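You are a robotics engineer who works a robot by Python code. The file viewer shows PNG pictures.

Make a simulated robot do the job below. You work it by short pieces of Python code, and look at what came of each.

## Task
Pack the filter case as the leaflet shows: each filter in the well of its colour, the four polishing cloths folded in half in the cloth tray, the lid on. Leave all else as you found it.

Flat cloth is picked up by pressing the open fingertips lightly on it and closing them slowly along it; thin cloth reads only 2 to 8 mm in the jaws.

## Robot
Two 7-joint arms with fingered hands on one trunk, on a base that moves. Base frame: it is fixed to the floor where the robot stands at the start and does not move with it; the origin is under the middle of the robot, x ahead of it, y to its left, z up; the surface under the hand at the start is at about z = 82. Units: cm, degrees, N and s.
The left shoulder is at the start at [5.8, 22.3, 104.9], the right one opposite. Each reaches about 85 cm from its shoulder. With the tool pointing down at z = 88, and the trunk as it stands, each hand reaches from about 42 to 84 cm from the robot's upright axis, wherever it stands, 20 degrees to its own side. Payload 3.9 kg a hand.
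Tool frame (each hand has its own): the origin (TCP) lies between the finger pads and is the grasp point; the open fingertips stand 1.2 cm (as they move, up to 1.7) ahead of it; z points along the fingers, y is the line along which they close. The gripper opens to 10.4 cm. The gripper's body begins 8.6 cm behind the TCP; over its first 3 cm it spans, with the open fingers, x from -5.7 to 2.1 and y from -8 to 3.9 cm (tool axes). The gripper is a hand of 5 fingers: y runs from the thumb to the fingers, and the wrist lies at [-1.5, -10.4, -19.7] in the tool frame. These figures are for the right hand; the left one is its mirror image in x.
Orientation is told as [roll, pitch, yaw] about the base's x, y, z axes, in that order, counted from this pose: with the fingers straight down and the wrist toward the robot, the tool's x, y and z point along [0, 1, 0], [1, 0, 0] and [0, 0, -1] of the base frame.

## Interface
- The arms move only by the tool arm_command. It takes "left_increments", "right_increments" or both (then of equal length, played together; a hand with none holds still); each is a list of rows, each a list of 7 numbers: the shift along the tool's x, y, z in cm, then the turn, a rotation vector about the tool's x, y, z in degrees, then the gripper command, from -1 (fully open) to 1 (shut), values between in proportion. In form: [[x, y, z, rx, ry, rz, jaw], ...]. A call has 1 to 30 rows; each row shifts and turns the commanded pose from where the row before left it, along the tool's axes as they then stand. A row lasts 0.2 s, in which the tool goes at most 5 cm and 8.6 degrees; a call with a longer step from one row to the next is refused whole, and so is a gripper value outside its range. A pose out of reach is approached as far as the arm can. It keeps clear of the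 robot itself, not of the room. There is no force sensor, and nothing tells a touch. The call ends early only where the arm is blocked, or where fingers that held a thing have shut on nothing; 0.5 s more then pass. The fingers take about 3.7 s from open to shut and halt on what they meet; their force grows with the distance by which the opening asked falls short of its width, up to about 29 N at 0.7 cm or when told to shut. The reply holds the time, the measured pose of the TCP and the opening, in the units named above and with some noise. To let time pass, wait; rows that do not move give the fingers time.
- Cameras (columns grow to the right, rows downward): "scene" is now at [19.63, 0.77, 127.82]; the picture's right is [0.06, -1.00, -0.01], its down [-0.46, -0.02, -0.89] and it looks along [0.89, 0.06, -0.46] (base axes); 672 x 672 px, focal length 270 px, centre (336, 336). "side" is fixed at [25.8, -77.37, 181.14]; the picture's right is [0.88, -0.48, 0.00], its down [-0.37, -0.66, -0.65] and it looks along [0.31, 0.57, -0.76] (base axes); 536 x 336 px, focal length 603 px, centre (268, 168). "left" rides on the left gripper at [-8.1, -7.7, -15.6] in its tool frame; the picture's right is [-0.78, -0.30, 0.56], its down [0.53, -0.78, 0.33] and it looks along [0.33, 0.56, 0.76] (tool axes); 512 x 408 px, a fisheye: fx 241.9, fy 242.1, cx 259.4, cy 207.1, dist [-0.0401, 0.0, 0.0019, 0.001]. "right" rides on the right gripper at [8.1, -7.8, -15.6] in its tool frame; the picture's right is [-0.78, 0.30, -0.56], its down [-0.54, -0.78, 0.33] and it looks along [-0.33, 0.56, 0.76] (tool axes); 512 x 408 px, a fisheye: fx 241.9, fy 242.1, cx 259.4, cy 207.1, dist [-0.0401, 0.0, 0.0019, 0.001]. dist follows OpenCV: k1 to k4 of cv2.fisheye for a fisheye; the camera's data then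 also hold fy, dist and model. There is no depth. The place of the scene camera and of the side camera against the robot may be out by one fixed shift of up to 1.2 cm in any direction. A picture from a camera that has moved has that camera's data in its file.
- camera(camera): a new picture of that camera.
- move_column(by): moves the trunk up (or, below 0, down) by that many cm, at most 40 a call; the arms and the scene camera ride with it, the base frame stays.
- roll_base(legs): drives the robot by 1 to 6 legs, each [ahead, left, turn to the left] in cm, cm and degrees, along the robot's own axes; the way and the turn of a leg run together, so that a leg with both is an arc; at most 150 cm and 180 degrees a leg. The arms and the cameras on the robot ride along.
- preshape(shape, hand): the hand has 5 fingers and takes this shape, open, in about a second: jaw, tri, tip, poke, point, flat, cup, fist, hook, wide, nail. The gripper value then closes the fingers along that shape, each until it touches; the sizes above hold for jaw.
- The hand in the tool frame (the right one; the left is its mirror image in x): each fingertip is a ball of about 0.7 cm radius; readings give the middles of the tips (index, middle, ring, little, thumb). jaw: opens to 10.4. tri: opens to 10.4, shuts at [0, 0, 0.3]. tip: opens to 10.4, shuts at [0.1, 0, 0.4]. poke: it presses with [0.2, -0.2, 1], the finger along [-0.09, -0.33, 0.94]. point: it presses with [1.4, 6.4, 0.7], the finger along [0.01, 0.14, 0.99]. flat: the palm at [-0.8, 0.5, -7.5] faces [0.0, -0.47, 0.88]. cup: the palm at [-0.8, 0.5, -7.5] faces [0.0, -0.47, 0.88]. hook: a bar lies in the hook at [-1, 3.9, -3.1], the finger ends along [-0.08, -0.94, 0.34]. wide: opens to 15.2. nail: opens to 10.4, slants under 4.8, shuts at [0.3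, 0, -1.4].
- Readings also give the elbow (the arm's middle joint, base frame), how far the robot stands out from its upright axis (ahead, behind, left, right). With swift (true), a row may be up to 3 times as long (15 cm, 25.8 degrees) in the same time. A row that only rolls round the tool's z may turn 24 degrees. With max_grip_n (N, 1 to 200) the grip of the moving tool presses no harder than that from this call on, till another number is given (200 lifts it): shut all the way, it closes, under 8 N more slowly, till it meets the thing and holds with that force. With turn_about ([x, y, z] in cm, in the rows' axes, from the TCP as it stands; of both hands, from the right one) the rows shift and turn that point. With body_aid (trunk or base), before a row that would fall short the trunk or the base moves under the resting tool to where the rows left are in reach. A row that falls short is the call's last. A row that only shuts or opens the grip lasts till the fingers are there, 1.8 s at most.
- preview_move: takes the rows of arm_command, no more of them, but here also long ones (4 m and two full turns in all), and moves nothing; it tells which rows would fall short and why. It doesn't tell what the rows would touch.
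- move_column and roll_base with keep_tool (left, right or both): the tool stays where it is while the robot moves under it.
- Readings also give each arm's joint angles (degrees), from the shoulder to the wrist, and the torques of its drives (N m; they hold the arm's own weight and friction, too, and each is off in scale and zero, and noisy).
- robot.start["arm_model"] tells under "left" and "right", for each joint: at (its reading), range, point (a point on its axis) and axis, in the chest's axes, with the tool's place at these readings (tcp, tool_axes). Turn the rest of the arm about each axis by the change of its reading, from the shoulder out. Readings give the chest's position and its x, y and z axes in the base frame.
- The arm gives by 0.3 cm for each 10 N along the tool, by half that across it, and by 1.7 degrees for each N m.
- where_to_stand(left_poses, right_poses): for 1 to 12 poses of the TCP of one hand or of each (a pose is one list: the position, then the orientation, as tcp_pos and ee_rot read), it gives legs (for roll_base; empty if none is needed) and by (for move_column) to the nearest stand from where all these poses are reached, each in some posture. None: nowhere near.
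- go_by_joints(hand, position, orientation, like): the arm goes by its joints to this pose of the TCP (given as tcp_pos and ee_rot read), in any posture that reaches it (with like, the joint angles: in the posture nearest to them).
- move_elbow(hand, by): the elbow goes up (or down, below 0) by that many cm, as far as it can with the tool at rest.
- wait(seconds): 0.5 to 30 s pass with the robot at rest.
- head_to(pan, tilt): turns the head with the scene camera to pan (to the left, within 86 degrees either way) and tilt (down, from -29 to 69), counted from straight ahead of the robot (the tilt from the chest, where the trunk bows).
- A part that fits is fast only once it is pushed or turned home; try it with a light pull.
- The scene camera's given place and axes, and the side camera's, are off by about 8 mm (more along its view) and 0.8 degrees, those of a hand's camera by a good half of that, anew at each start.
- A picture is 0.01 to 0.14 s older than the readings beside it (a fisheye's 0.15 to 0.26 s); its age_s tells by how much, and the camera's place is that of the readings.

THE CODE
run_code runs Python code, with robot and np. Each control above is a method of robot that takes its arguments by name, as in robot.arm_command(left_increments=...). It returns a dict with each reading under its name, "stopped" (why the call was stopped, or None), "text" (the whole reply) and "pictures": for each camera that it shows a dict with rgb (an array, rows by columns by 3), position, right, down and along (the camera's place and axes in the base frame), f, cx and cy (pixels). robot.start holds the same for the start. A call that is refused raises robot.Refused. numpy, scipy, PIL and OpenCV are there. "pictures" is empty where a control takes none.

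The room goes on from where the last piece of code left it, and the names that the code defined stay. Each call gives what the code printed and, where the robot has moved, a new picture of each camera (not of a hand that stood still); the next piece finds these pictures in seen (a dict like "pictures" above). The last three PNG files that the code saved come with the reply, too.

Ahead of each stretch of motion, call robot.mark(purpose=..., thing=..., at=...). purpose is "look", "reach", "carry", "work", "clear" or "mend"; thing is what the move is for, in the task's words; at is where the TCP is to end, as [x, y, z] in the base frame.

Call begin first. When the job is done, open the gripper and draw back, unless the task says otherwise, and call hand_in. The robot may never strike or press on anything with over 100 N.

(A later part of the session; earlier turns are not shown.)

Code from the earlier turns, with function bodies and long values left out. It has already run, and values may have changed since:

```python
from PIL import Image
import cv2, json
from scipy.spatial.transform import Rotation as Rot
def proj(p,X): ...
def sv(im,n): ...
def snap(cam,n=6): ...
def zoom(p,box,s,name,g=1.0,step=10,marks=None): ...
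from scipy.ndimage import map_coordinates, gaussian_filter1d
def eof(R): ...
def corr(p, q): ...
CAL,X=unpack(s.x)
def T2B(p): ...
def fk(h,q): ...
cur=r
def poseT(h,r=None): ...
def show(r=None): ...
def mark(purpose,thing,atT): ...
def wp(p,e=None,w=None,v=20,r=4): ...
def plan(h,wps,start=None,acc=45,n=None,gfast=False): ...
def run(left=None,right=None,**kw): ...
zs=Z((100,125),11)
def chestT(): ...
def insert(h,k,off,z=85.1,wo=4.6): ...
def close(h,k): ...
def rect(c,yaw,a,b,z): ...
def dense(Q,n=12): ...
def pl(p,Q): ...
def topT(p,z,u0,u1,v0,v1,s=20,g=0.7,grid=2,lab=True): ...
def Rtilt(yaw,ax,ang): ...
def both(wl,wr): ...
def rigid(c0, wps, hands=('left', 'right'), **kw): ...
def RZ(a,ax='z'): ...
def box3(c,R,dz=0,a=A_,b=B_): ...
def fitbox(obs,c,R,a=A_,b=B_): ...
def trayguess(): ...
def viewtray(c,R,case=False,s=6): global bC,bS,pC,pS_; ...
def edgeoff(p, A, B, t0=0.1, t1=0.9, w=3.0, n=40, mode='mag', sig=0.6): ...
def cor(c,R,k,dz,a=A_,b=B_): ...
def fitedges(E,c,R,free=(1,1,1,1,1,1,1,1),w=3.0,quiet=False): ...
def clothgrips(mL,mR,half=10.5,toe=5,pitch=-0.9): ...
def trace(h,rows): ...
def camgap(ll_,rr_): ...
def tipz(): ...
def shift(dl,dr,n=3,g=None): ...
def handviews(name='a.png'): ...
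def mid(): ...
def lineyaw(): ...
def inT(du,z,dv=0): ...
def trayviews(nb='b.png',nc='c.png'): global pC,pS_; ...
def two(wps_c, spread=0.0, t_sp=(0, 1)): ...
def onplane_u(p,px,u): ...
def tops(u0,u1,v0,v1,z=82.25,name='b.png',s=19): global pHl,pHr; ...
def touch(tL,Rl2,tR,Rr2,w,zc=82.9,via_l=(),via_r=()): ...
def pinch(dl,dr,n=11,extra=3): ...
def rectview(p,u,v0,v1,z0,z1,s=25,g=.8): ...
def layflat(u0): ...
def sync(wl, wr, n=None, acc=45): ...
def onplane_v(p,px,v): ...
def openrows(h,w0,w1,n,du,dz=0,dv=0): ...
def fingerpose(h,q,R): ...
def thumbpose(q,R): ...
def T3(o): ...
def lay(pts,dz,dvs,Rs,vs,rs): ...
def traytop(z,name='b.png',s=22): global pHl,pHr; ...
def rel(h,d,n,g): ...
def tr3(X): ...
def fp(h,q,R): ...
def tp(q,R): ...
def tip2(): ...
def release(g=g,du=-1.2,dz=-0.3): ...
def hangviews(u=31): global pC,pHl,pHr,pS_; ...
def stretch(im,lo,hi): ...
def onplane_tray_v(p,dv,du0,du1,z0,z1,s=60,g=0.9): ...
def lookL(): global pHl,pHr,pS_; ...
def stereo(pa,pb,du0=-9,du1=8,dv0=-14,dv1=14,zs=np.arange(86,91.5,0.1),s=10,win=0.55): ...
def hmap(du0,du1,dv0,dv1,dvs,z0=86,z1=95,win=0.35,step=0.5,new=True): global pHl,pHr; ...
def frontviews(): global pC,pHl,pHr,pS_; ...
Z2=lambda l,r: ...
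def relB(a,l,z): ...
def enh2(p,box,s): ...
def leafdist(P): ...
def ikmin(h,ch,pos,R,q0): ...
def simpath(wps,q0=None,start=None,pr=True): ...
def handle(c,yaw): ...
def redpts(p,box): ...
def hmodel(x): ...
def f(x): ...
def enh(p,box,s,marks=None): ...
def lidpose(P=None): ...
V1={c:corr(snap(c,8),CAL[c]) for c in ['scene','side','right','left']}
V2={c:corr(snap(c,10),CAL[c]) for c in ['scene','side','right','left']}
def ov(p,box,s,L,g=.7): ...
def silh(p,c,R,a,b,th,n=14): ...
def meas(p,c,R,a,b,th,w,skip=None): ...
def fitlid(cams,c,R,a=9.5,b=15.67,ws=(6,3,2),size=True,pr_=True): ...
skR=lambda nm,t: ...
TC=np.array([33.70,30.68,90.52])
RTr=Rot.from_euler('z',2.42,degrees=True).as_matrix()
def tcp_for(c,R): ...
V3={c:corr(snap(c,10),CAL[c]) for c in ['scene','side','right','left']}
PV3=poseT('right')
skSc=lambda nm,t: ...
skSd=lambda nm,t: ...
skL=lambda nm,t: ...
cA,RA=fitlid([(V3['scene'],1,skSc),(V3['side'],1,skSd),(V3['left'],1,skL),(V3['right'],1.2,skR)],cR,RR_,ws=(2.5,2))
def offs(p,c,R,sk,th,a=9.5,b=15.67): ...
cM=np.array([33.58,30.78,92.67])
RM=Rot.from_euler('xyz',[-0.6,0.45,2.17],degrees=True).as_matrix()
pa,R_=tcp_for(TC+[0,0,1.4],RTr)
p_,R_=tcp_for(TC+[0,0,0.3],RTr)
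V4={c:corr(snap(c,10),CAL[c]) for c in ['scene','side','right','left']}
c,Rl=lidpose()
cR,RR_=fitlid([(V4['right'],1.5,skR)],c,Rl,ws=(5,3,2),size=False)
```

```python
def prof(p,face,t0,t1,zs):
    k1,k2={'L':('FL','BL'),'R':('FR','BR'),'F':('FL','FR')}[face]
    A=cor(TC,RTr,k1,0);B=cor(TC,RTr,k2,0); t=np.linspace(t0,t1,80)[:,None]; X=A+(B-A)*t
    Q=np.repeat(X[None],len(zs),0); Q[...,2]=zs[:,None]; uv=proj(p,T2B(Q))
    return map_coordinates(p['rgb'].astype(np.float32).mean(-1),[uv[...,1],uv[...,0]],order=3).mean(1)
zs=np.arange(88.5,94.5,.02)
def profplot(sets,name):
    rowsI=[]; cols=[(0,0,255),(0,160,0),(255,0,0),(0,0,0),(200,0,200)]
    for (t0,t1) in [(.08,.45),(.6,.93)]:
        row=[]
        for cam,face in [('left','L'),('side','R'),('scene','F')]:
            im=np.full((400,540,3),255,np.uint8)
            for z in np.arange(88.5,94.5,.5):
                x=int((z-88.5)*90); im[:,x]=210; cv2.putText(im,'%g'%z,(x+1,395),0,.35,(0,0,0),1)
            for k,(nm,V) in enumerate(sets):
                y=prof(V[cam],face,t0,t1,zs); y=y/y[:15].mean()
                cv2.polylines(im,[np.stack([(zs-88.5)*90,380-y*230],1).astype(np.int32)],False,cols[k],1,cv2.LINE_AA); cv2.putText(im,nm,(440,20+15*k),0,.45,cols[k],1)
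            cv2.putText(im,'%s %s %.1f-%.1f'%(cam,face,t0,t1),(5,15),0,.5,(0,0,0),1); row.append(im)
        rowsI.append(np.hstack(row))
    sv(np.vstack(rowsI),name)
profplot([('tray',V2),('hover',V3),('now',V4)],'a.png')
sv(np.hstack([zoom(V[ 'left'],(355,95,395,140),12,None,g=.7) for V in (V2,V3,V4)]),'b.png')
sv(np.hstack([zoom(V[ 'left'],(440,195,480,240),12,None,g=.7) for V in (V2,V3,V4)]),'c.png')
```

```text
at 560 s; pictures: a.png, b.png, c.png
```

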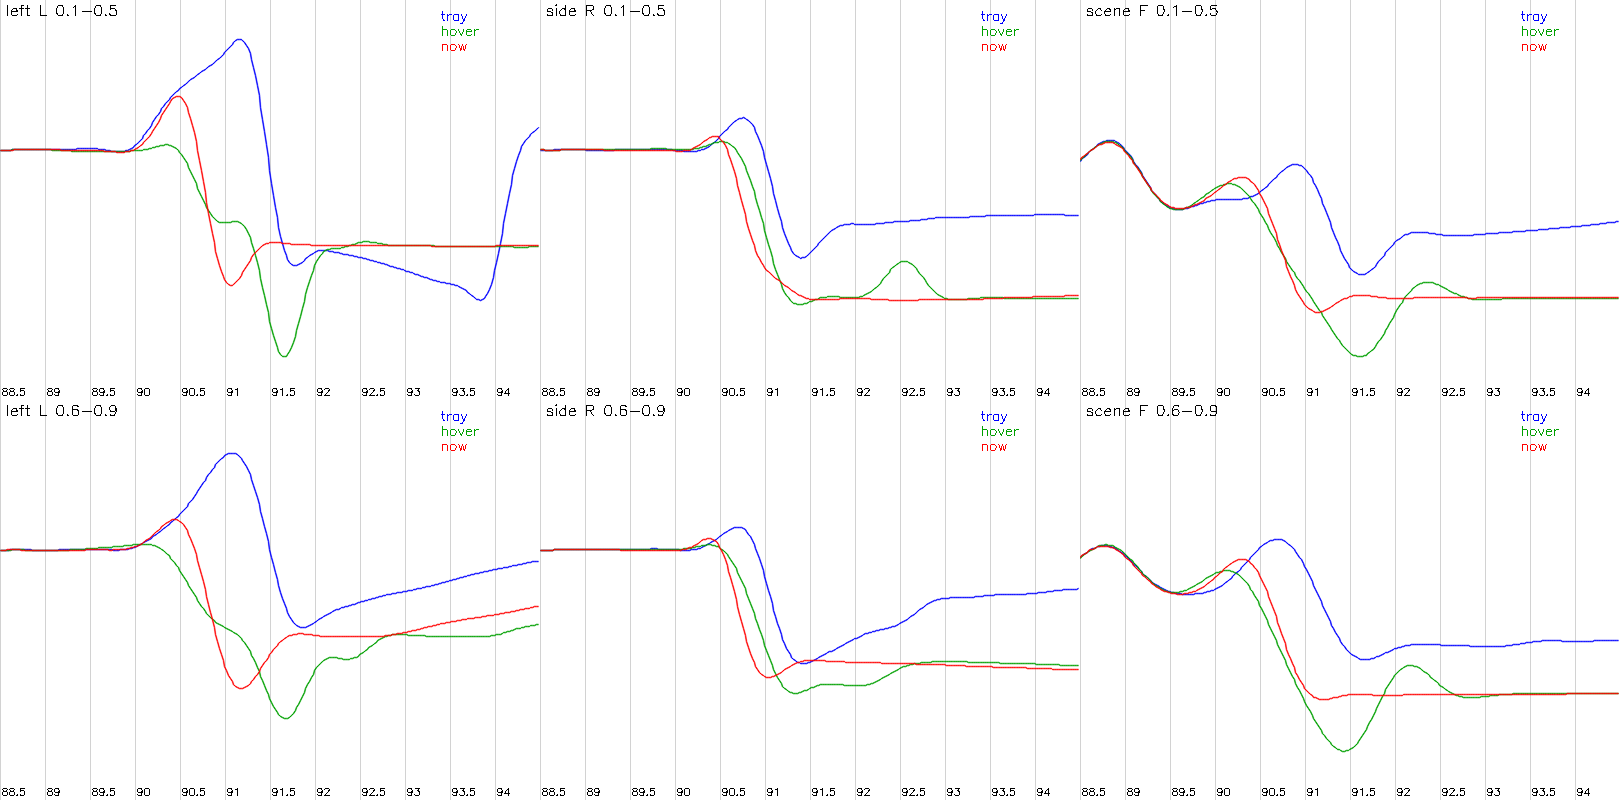

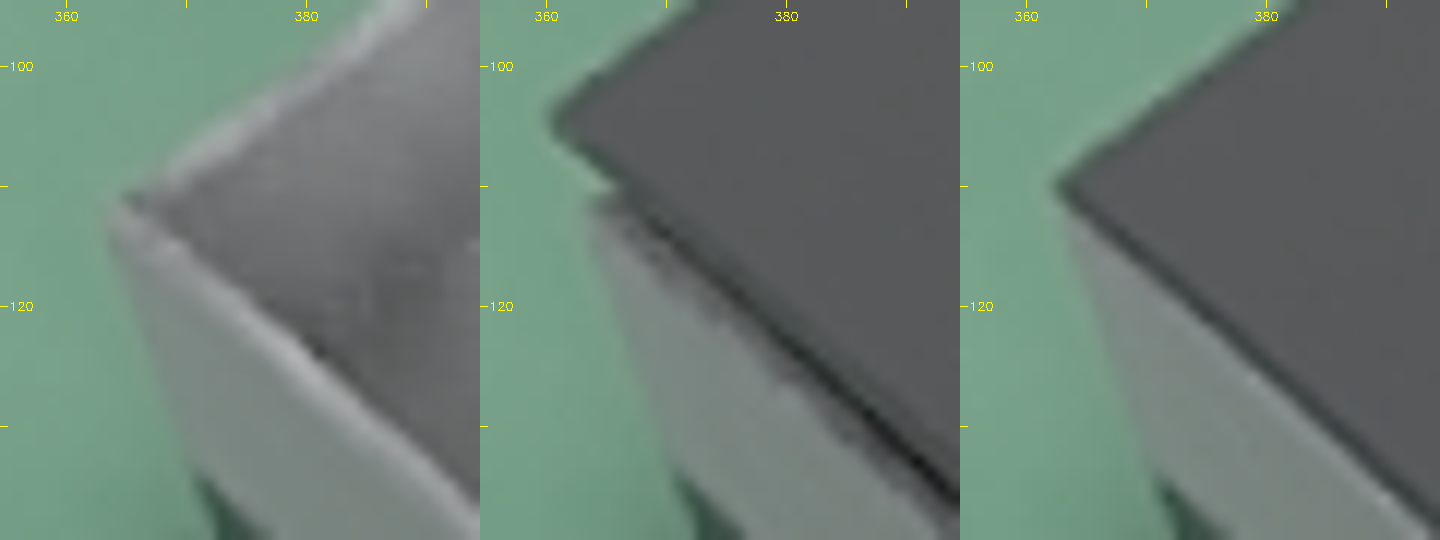

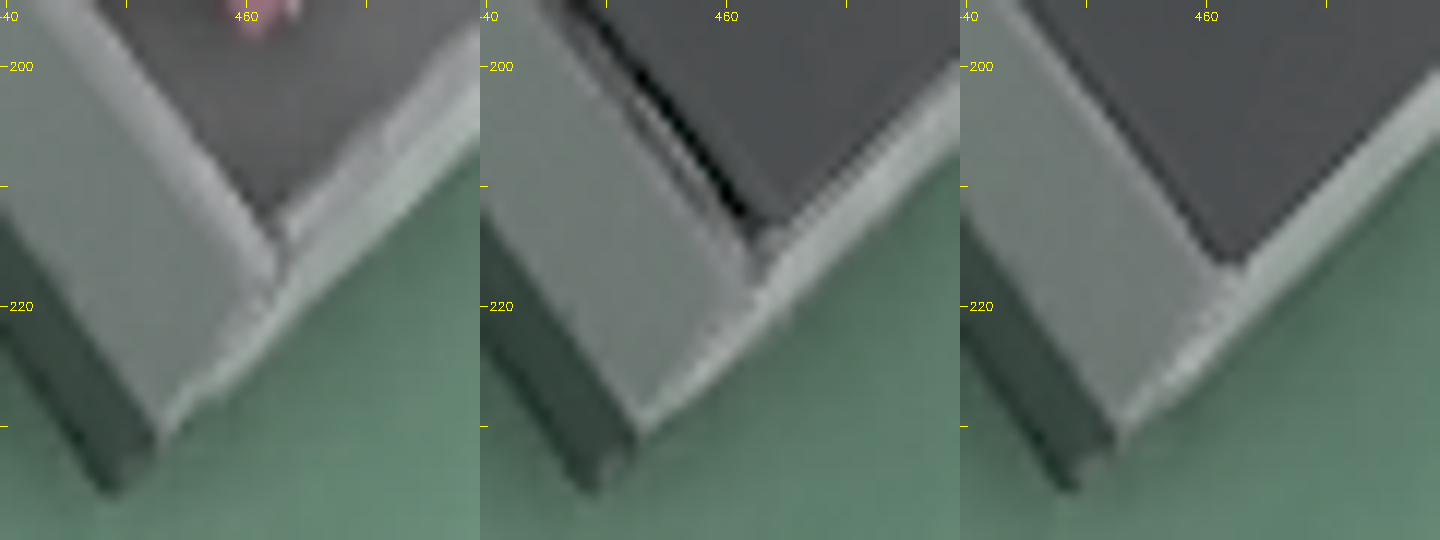

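```python
def vrows(dz,n,g=1.0):
    R=poseT('right')[1]; d=R.T@np.array([0,0,dz/n]); return [[*map(float,d),0,0,0,g]]*n
p0=poseT('right')[0]
mark('work','lid',p0+[0,0,-1.0])
r=run(right=vrows(-1.0,4)); show(); print(np.round(cur['right_fingertips'],2),cur['right_joint torques'])
V5={c:corr(snap(c,10),CAL[c]) for c in ['scene','side','right','left']}; PV5=poseT('right')
cR,RR_=fitlid([(V5['right'],1.5,skR)],cR,RR_,ws=(6,3,2),size=False)
profplot([('tray',V2),('hover',V3),('first',V4),('pressed',V5)],'a.png')
```

```text
t 561.1 base [-11.03  38.34  -1.2 ] chest z 125.23
  left [ 28.16  63.28 101.01] [-0.  -0.1 -1.3] w 3.76 tip q [77.5, 72.6, -86.3, 134.5, 47.1, -70.8, 68.8] elb [  2.  91. 123.]
  right [33.77 30.55 92.73] [ 0.5 -6.3  3.2] w 1.21 tri q [68.3, 34.3, -92.4, 115.8, 24.0, -78.1, 85.6] elb [ 15.  -1. 115.]
[[ 0.89  1.38  0.54]
 [-0.97  1.25  0.38]
 [-2.68 -0.39 -6.57]
 [-3.63 -0.58 -6.98]
 [ 0.   -1.54  0.31]] [6.28, -0.22, 0.01, -1.0, 0.84, 0.13, -0.25]
lid [33.74 30.57 91.36] [0.2  0.46 2.36] size 9.5 15.67
 cam 0 {'F': (14, np.float64(0.0)), 'B': (7, np.float64(-0.0)), 'L': (9, np.float64(-0.0)), 'R': (4, np.float64(0.0))}
at 561 s; pictures: scene, side, a.png
```

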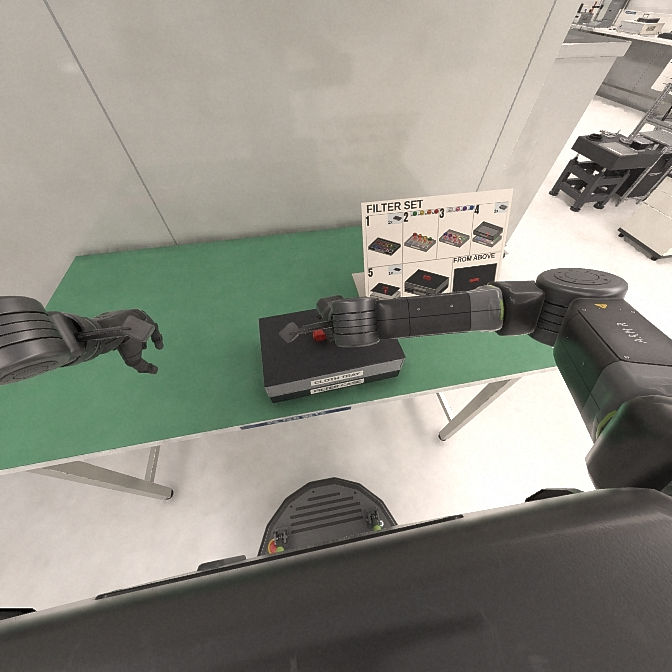

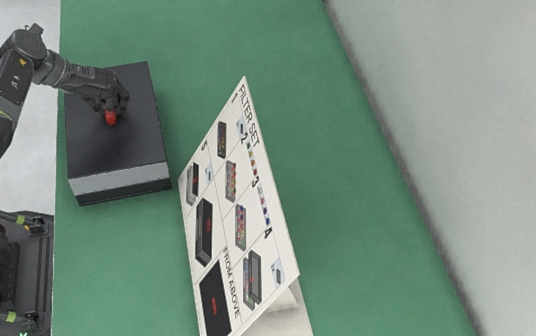

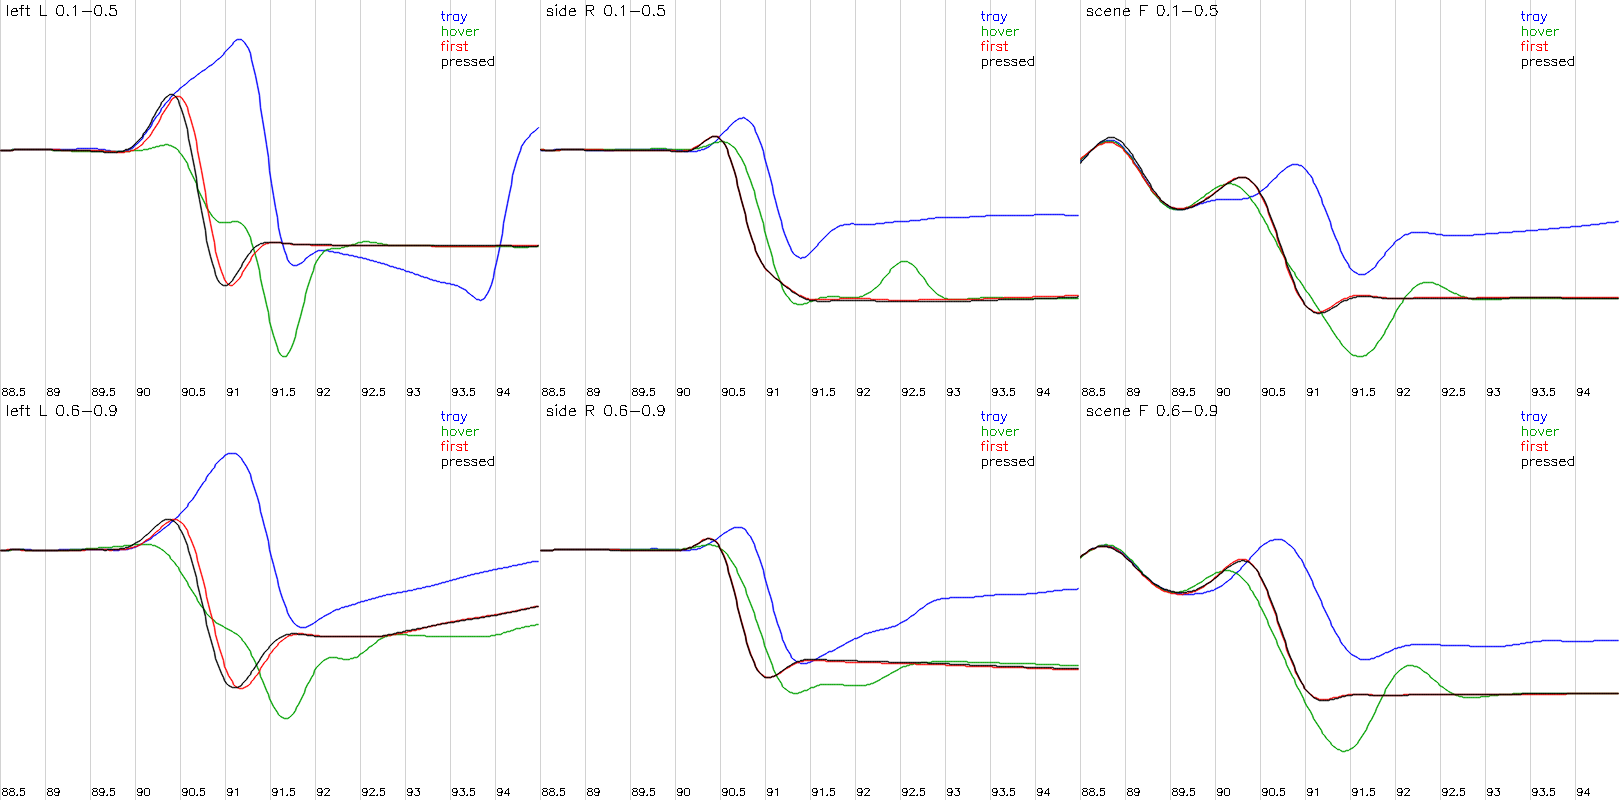

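```python
def Jz():
    cp,cR=chestT(); p,Rc,pts,axs=fk('right',np.array(cur['right_joint angles'])); z=cR.T@[0,0,1.]
    return np.array([np.cross(a,(p-q)/100)@z for a,q in zip(axs,pts)])
J=Jz(); print(J.round(3))
t4=np.array([11.42,-1.01,4.95,1.36,-0.42,0.22,-0.07]); t5=np.array(cur['right_joint torques'])
print('added force',-(t5-t4)@J/(J@J), (-(t5-t4)/J).round(1))
print(cur['text'][-400:])
```

```text
[ 0.441 -0.057  0.367  0.12  -0.12   0.022  0.011]
added force 12.617267949486699 [11.7 14.  13.5 19.7 10.5  4.  17. ]
.0, 0.84, 0.13, -0.25]
right_elbow: [14.3, -5.9, 114.7]
right joints allow a turn about the tool's z of: [100.0, -60.0]
trunk travel left (down, up): [-36.7, 2.5]
robot x, y, heading: [0.8, 39.89, -18.4]
stands out: [50.0, 32.0, 60.0, 45.0]
chest position: [-2.18, 40.81, 125.23]
chest axes: [[0.9497, -0.3132, -0.0019], [0.3132, 0.9497, -0.0009], [0.0021, 0.0003, 1.0]]
head pan, tilt: [-10.0, 53.9]
at 561 s; pictures: none, as the robot has not moved
```

```python
p0=poseT('right')[0]
mark('work','lid',p0+[0,0,-1.4])
r=run(right=vrows(-1.45,4)); show(); t6=np.array(cur['right_joint torques']); print(np.round(cur['right_fingertips'],2),t6,'force vs first touch',-(t6-t4)@J/(J@J))
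V6={c:corr(snap(c,10),CAL[c]) for c in ['scene','side','right','left']}; PV6=poseT('right')
cR,RR_=fitlid([(V6['right'],1.5,skR)],cR,RR_,ws=(6,3,2),size=False)
profplot([('tray',V2),('hover',V3),('first',V4),('pressed',V6)],'a.png')
```

```text
t 562.2 base [-11.03  38.34  -1.2 ] chest z 125.3
  left [ 27.96  63.24 101.1 ] [ 0.1 -0.2 -1.3] w 3.76 tip q [77.4, 72.4, -86.4, 134.2, 47.1, -70.6, 68.7] elb [  3.  91. 123.]
  right [33.75 30.63 92.66] [ 0.9 -6.4  3.3] w 1.36 tri q [68.5, 34.1, -92.9, 115.0, 24.0, -76.9, 85.9] elb [ 16.  -1. 115.]
[[ 0.89  1.38  0.54]
 [-0.92  1.33  0.27]
 [-2.68 -0.39 -6.57]
 [-3.63 -0.58 -6.98]
 [-0.05 -1.39  0.25]] [-3.55  0.   -7.75 -4.42  2.68  0.29 -0.44] force vs first touch 34.258476217790125
lid [33.74 30.55 91.32] [0.23 0.47 2.4 ] size 9.5 15.67
 cam 0 {'F': (14, np.float64(-0.1)), 'B': (7, np.float64(-0.0)), 'L': (9, np.float64(-0.0)), 'R': (4, np.float64(0.1))}
at 562 s; pictures: scene, side, a.png
```

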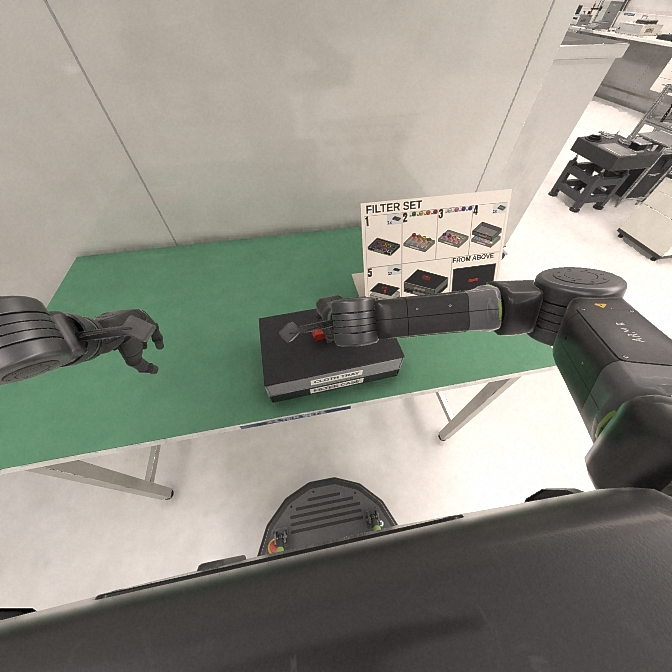

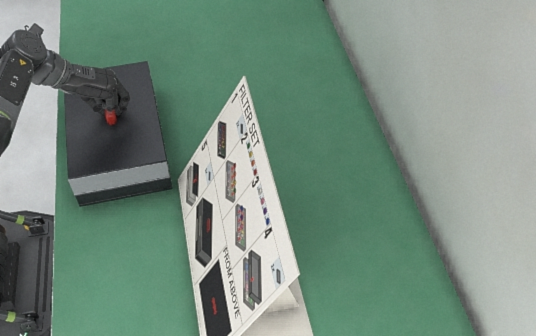

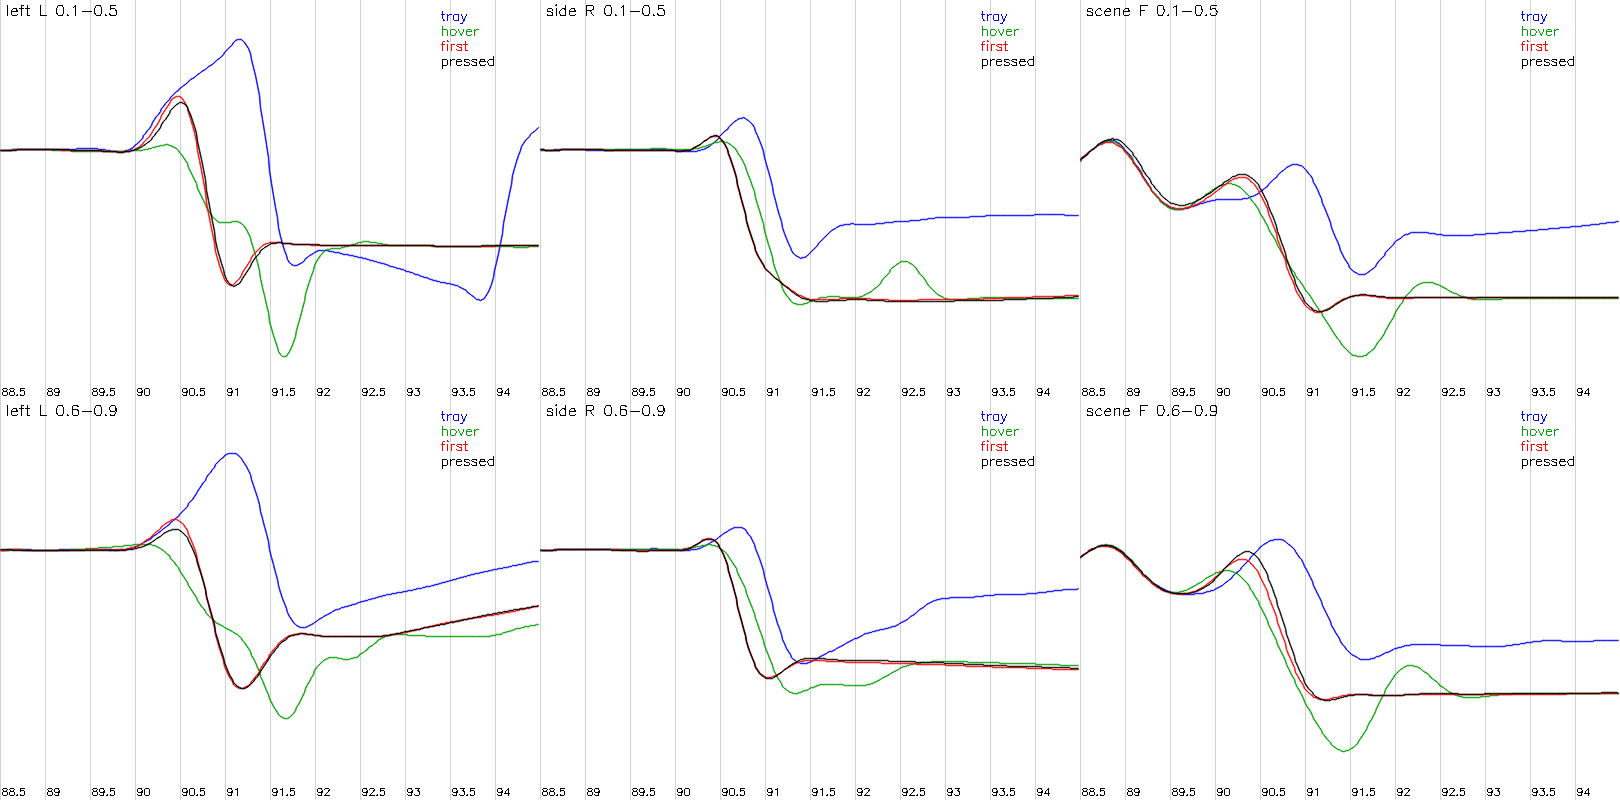

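```python
p0,R0_=poseT('right')
mark('work','lid',p0+[0,0,.45])
r=run(right=plan('right',[wp((33.77,30.52,93.1),(0.2,-5.7,3.1),v=1)],n=3)); show(); t7=np.array(cur['right_joint torques']); print(np.round(cur['right_fingertips'],2),t7,'force vs first touch',-(t7-t4)@J/(J@J))
V7={c:corr(snap(c,10),CAL[c]) for c in ['scene','side','right','left']}; PV7=poseT('right')
cR,RR_=fitlid([(V7['right'],1.5,skR)],cR,RR_,ws=(6,3,2),size=False)
profplot([('tray',V2),('hover',V3),('first',V4),('pull',V7)],'a.png')
sv(np.hstack([zoom(V['side'],(55,150,185,215),6,None,g=.7) for V in (V4,V7)]),'b.png')
sv(np.hstack([zoom(V['left'],(350,90,480,245),5,None,g=.7) for V in (V4,V7)]),'c.png')
```

```text
t 562.9 base [-11.03  38.34  -1.1 ] chest z 125.28
  left [ 28.05  63.28 101.05] [ 0.  -0.2 -1.3] w 3.76 tip q [77.4, 72.4, -86.4, 134.1, 47.1, -70.6, 68.7] elb [  3.  91. 123.]
  right [33.77 30.64 92.64] [ 0.1 -5.7  3.1] w 1.38 tri q [68.8, 33.6, -92.8, 114.7, 25.1, -78.0, 85.4] elb [ 16.  -1. 115.]
[[ 0.89  1.38  0.54]
 [-0.92  1.33  0.27]
 [-2.68 -0.39 -6.57]
 [-3.63 -0.58 -6.98]
 [-0.01 -1.44  0.18]] [ 0.43  1.12 -5.07 -2.75  1.78 -0.03 -0.34] force vs first touch 26.0232975773952
lid [33.74 30.55 91.34] [-0.22  0.6   2.11] size 9.5 15.67
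 cam 0 {'F': (14, np.float64(0.0)), 'B': (7, np.float64(0.1)), 'L': (9, np.float64(-0.0)), 'R': (4, np.float64(0.0))}
at 563 s; pictures: scene, side, a.png, b.png, c.png
```

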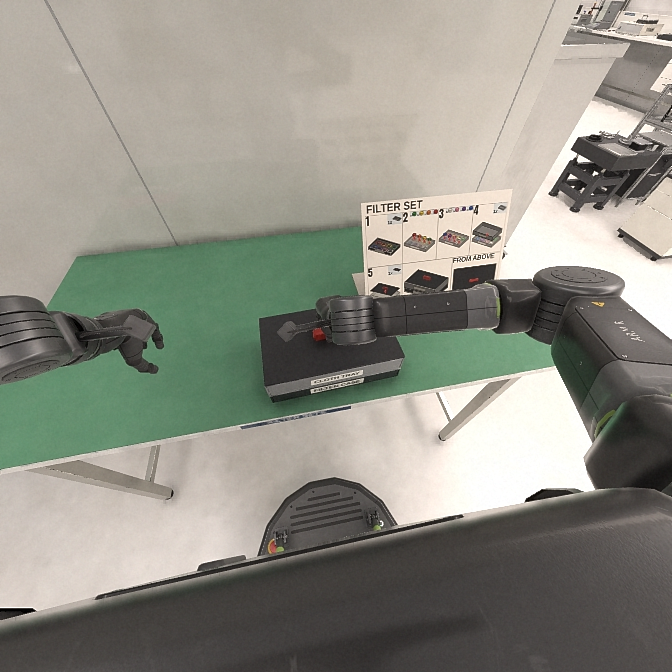

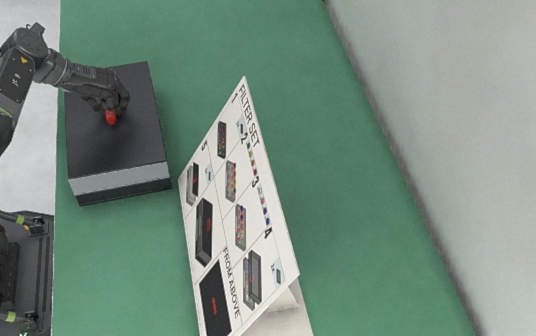

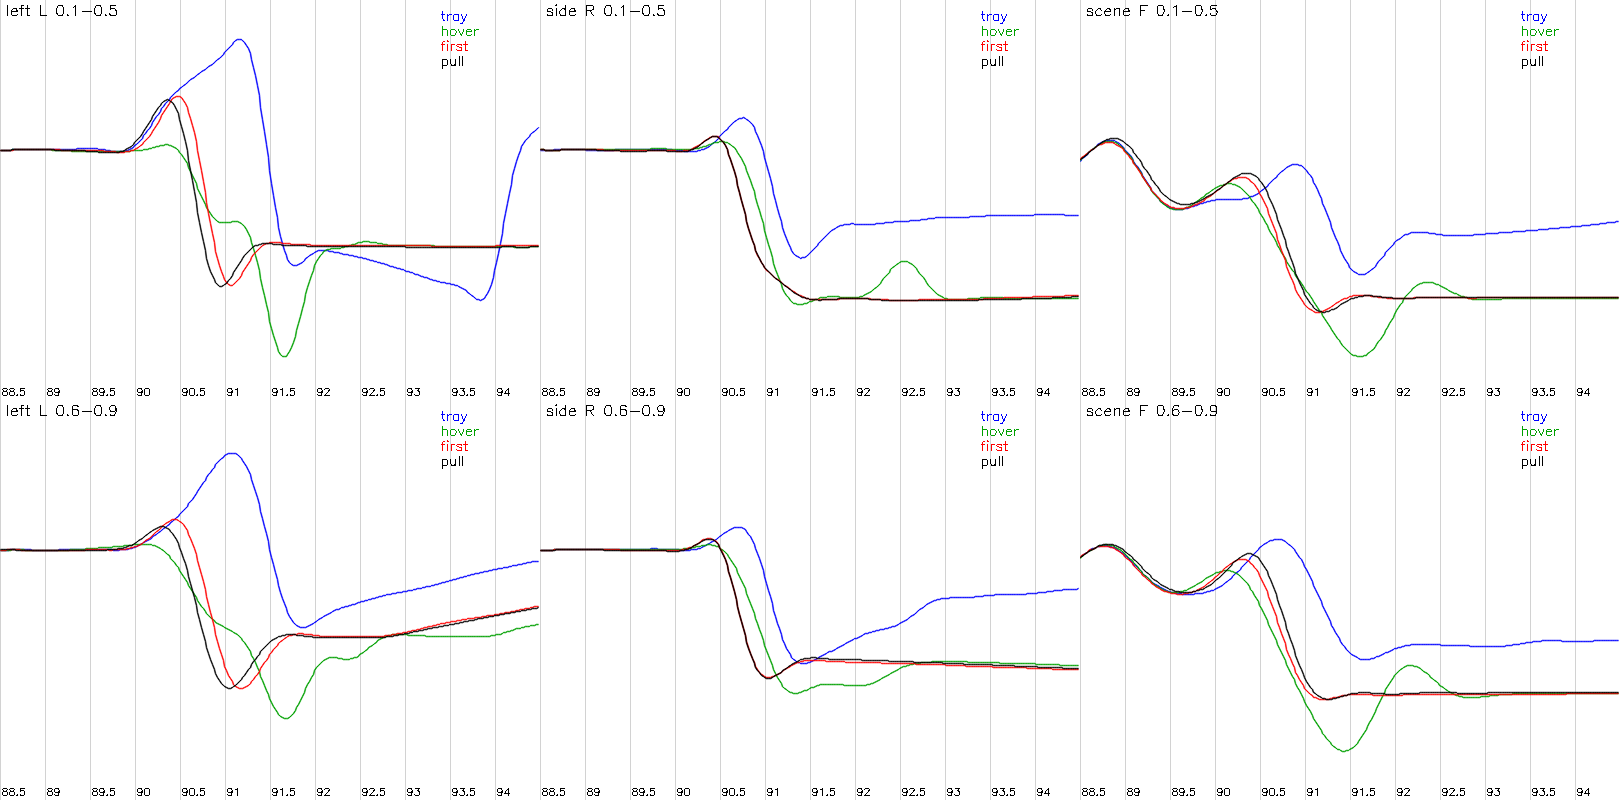

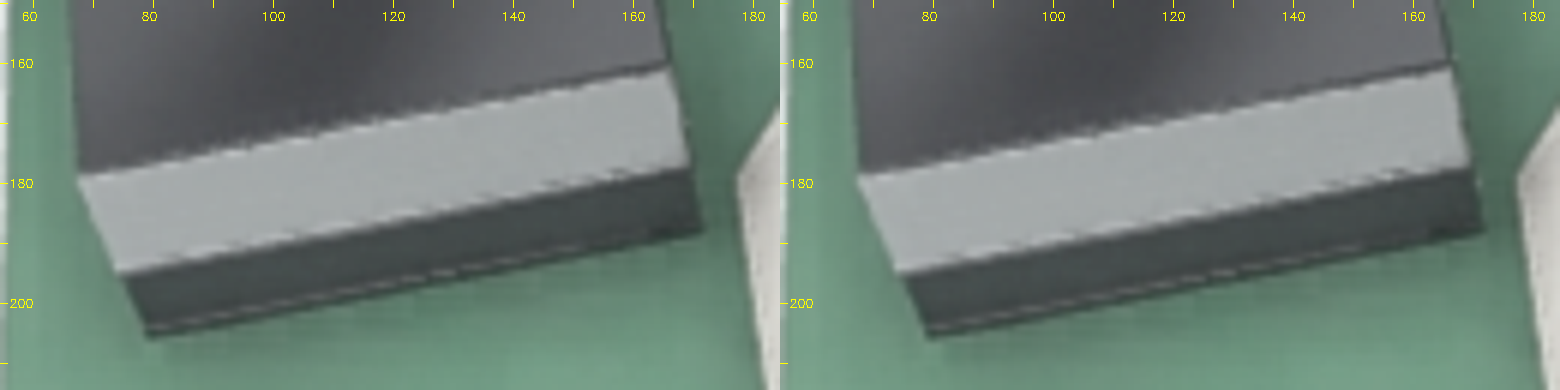

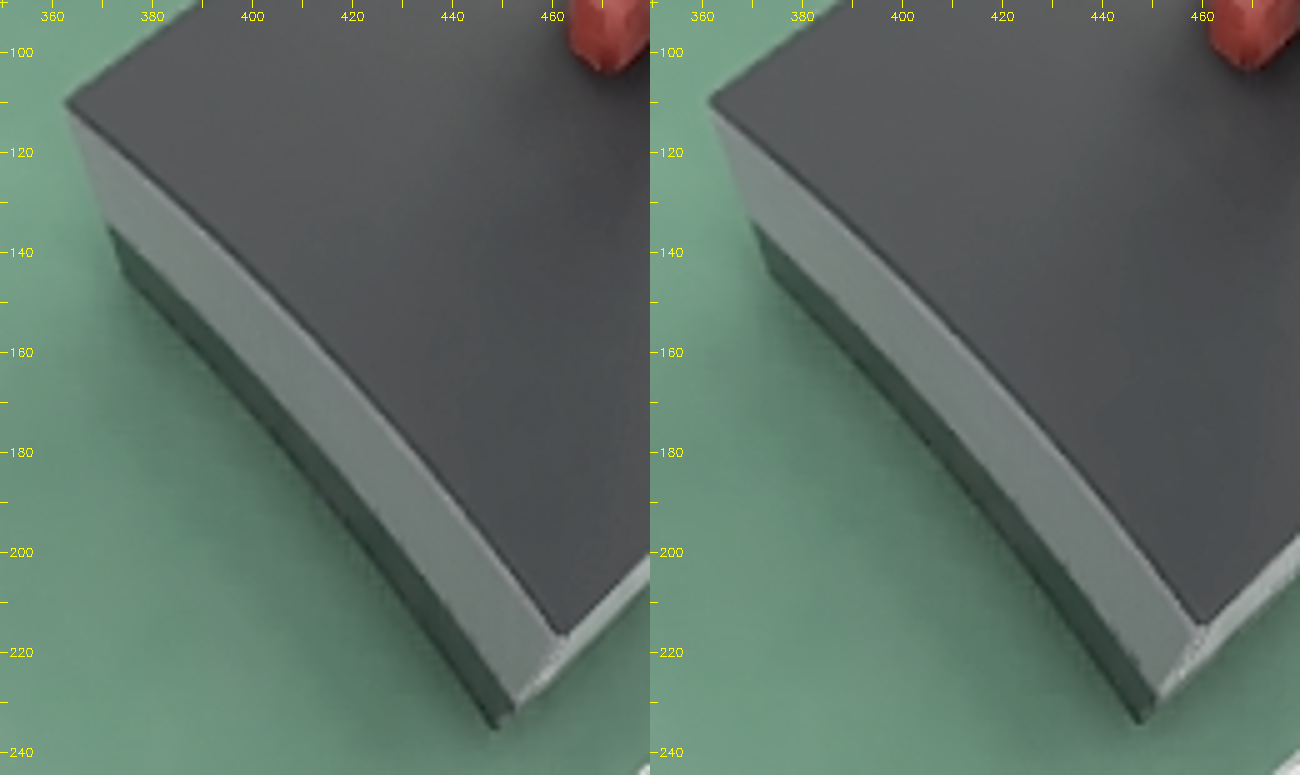

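```python
p0,R0_=poseT('right')
mark('work','lid',(33.77,30.6,93.15))
r=run(right=plan('right',[wp(p0+[0,0,2.6],(0.6,-6.2,3.25),v=3)],n=5)); show(); t8=np.array(cur['right_joint torques']); print(np.round(cur['right_fingertips'],2),t8,'force vs first touch',-(t8-t4)@J/(J@J))
V8={c:corr(snap(c,10),CAL[c]) for c in ['scene','side','right','left']}; PV8=poseT('right')
cR,RR_=fitlid([(V8['right'],1.5,skR)],cR,RR_,ws=(6,3,2),size=False)
profplot([('tray',V2),('hover',V3),('first',V4),('pull',V8)],'a.png')
sv(np.hstack([zoom(V['side'],(55,150,185,215),6,None,g=.7) for V in (V4,V8)]),'b.png')
sv(np.hstack([zoom(V['left'],(350,90,480,245),5,None,g=.7) for V in (V4,V8)]),'c.png')
```

```text
t 564.3 base [-11.01  38.35  -1.2 ] chest z 125.27
  left [ 28.41  63.29 100.98] [ 0.   0.  -1.2] w 3.76 tip q [77.5, 72.6, -86.3, 134.5, 47.2, -70.8, 68.8] elb [  2.  91. 123.]
  right [33.78 30.41 93.08] [-0.2 -5.3  3. ] w 1.14 tri q [69.0, 34.1, -92.1, 116.1, 25.7, -79.4, 85.1] elb [ 16.  -1. 115.]
[[ 0.89  1.38  0.54]
 [-0.88  1.3   0.34]
 [-2.68 -0.39 -6.57]
 [-3.63 -0.58 -6.98]
 [ 0.04 -1.44  0.28]] [14.91  0.52  7.27  2.22 -1.14 -0.03 -0.08] force vs first touch -6.8812047738401745
lid [33.72 30.39 91.57] [0.15 0.24 2.28] size 9.5 15.67
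 cam 0 {'F': (14, np.float64(-0.0)), 'B': (7, np.float64(0.0)), 'L': (9, np.float64(0.0)), 'R': (4, np.float64(0.1))}
at 564 s; pictures: scene, right, left, side, a.png, b.png, c.png
```

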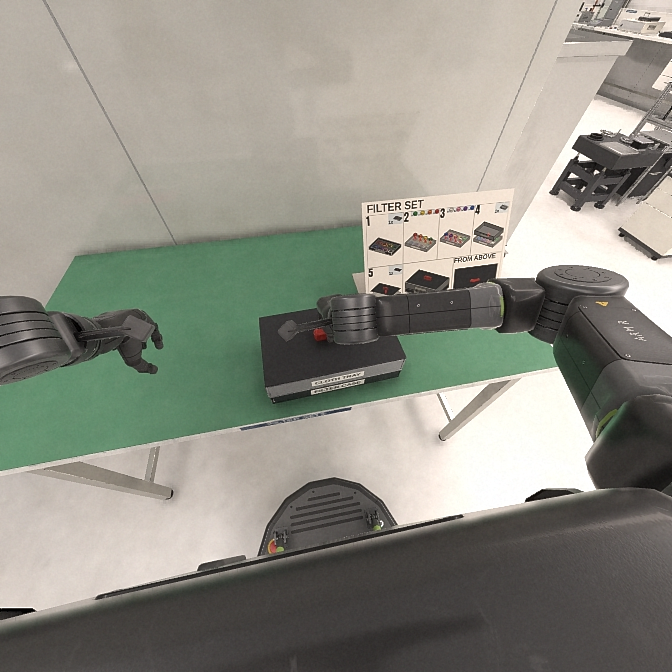

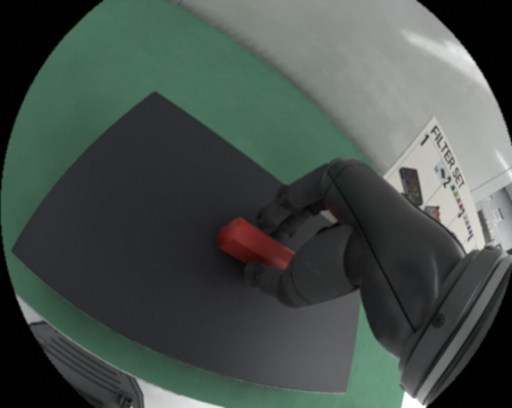

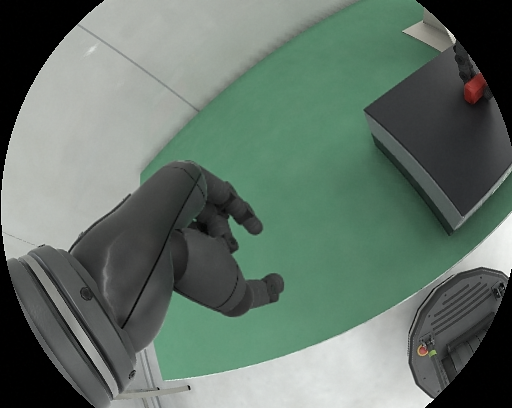

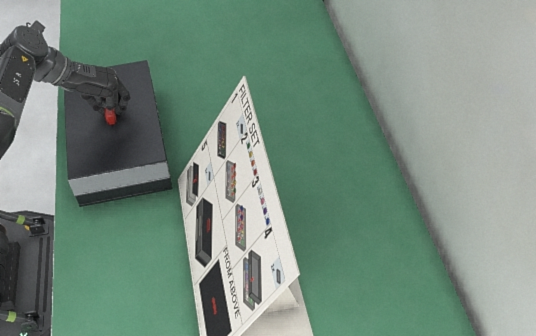

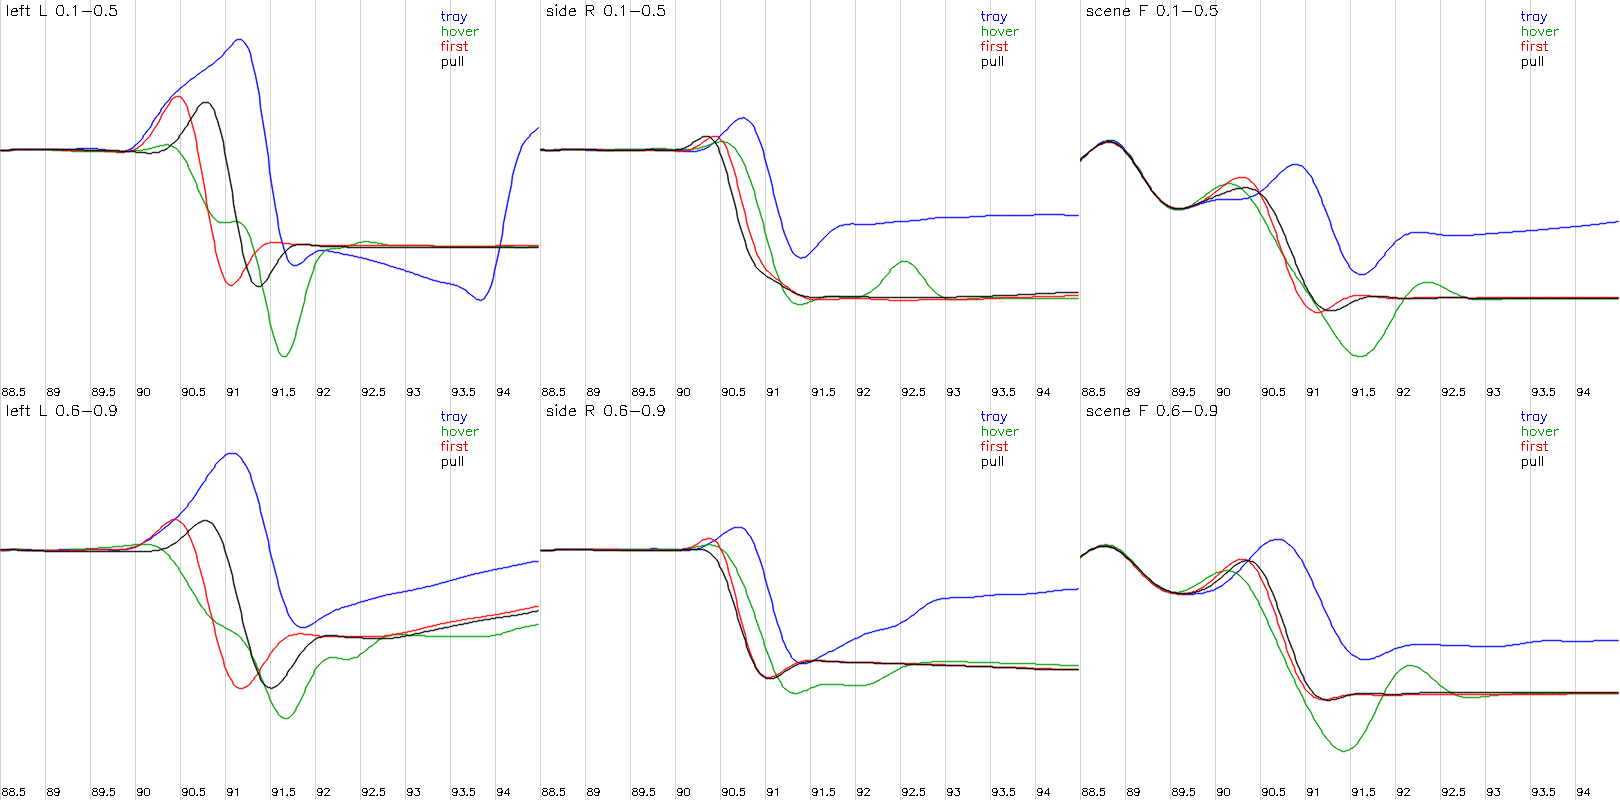

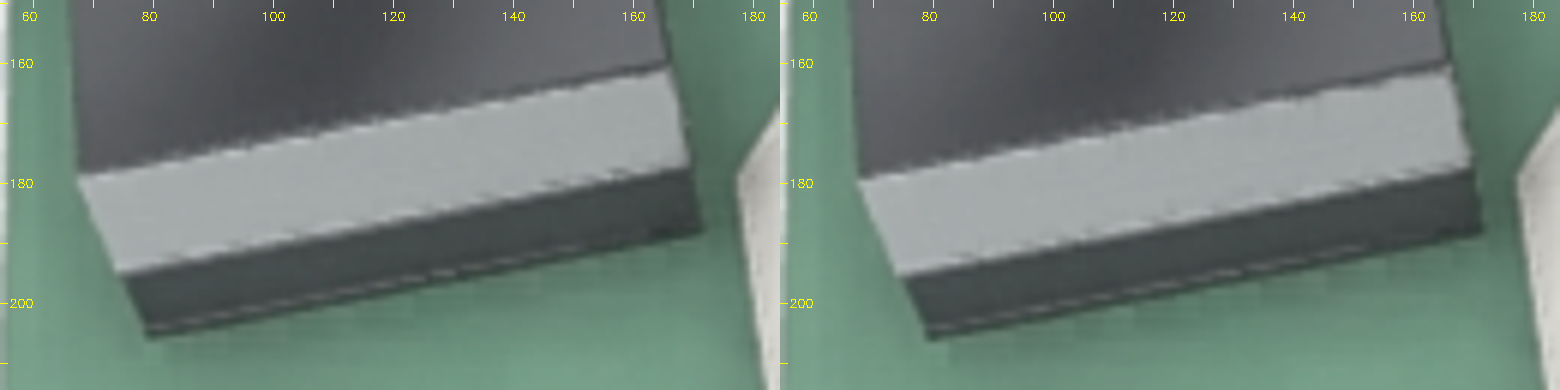

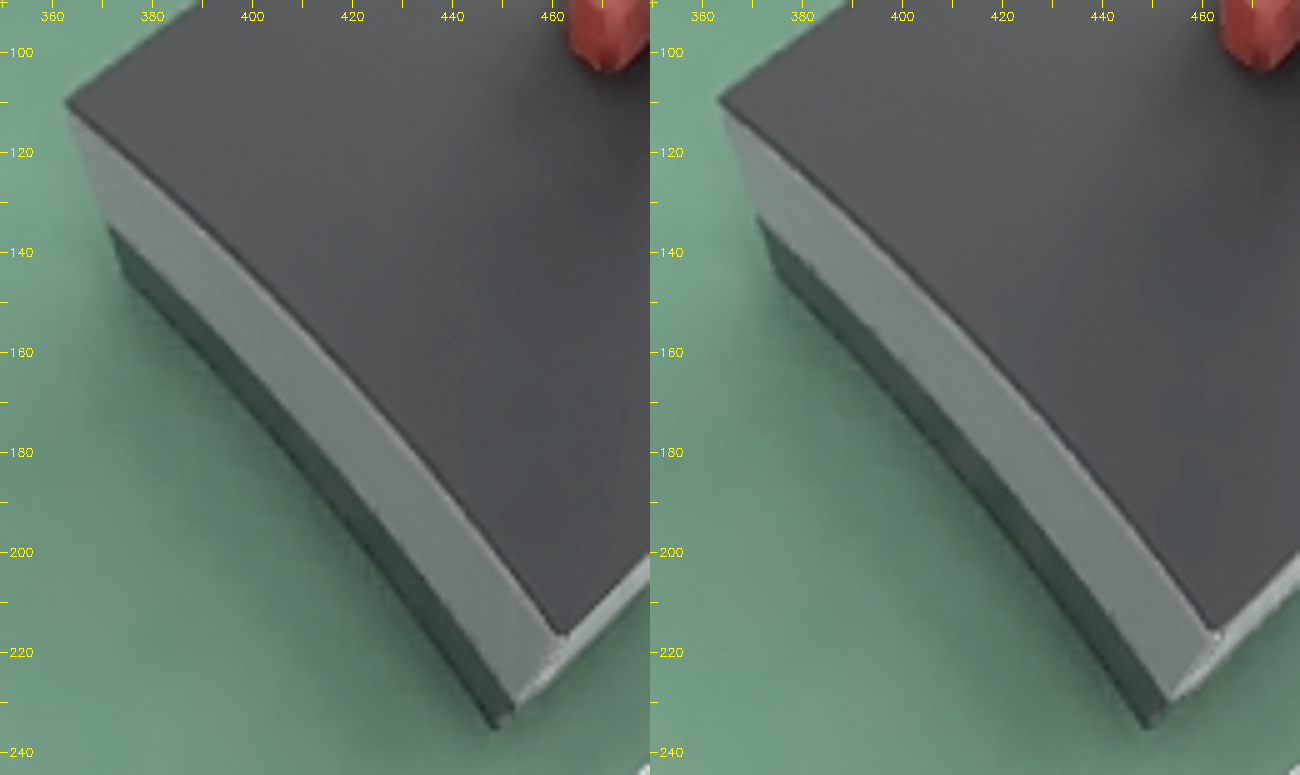

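```python
def seams(V):
    o=[]
    for cam,face,ts in [('left','L',[(.05,.3),(.65,.92)]),('side','R',[(.05,.3),(.65,.92)]),('scene','F',[(.05,.25),(.75,.95)])]:
        for t0,t1 in ts:
            z=np.arange(81,93,.01); y=prof(V[cam],face,t0,t1,z); g=gaussian_filter1d(y,15,order=1)
            def pk(a,b,sg): m=(z>a)&(z<b); return z[m][np.argmax(sg*g[m])]
            lo,hi,bt=pk(84,87,1),pk(90,92,-1),pk(81.2,83,-1); o.append('%s %.2f %.2f %.2f h%.2f'%(face,bt,lo,hi,hi-lo))
    return ' | '.join(o)
for nm,V in [('first',V4),('press',V5),('press2',V6),('ease',V7),('pull',V8)]: print(nm.ljust(7),seams(V))
```

```text
first   L 82.07 85.34 90.77 h5.43 | L 82.10 85.40 90.82 h5.42 | R 81.91 85.74 90.76 h5.02 | R 81.87 85.68 90.71 h5.03 | F 82.13 85.57 90.73 h5.16 | F 81.98 85.43 90.73 h5.30
press   L 81.98 85.26 90.69 h5.43 | L 82.04 85.33 90.75 h5.42 | R 81.91 85.74 90.76 h5.02 | R 81.87 85.68 90.70 h5.02 | F 82.10 85.58 90.71 h5.13 | F 81.96 85.47 90.73 h5.26
press2  L 82.16 85.41 90.80 h5.39 | L 82.20 85.46 90.84 h5.38 | R 81.91 85.74 90.76 h5.02 | R 81.87 85.68 90.71 h5.03 | F 82.13 85.59 90.73 h5.14 | F 82.01 85.45 90.77 h5.32
ease    L 81.97 85.23 90.66 h5.43 | L 82.01 85.28 90.68 h5.40 | R 81.91 85.74 90.76 h5.02 | R 81.87 85.68 90.71 h5.03 | F 82.16 85.61 90.79 h5.18 | F 82.01 85.49 90.79 h5.30
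pull    L 82.27 85.72 91.07 h5.35 | L 82.32 85.79 91.16 h5.37 | R 81.86 85.59 90.67 h5.08 | R 81.81 85.55 90.70 h5.15 | F 82.13 85.57 90.87 h5.30 | F 82.00 85.45 90.77 h5.32
at 564 s; pictures: none, as the robot has not moved
```

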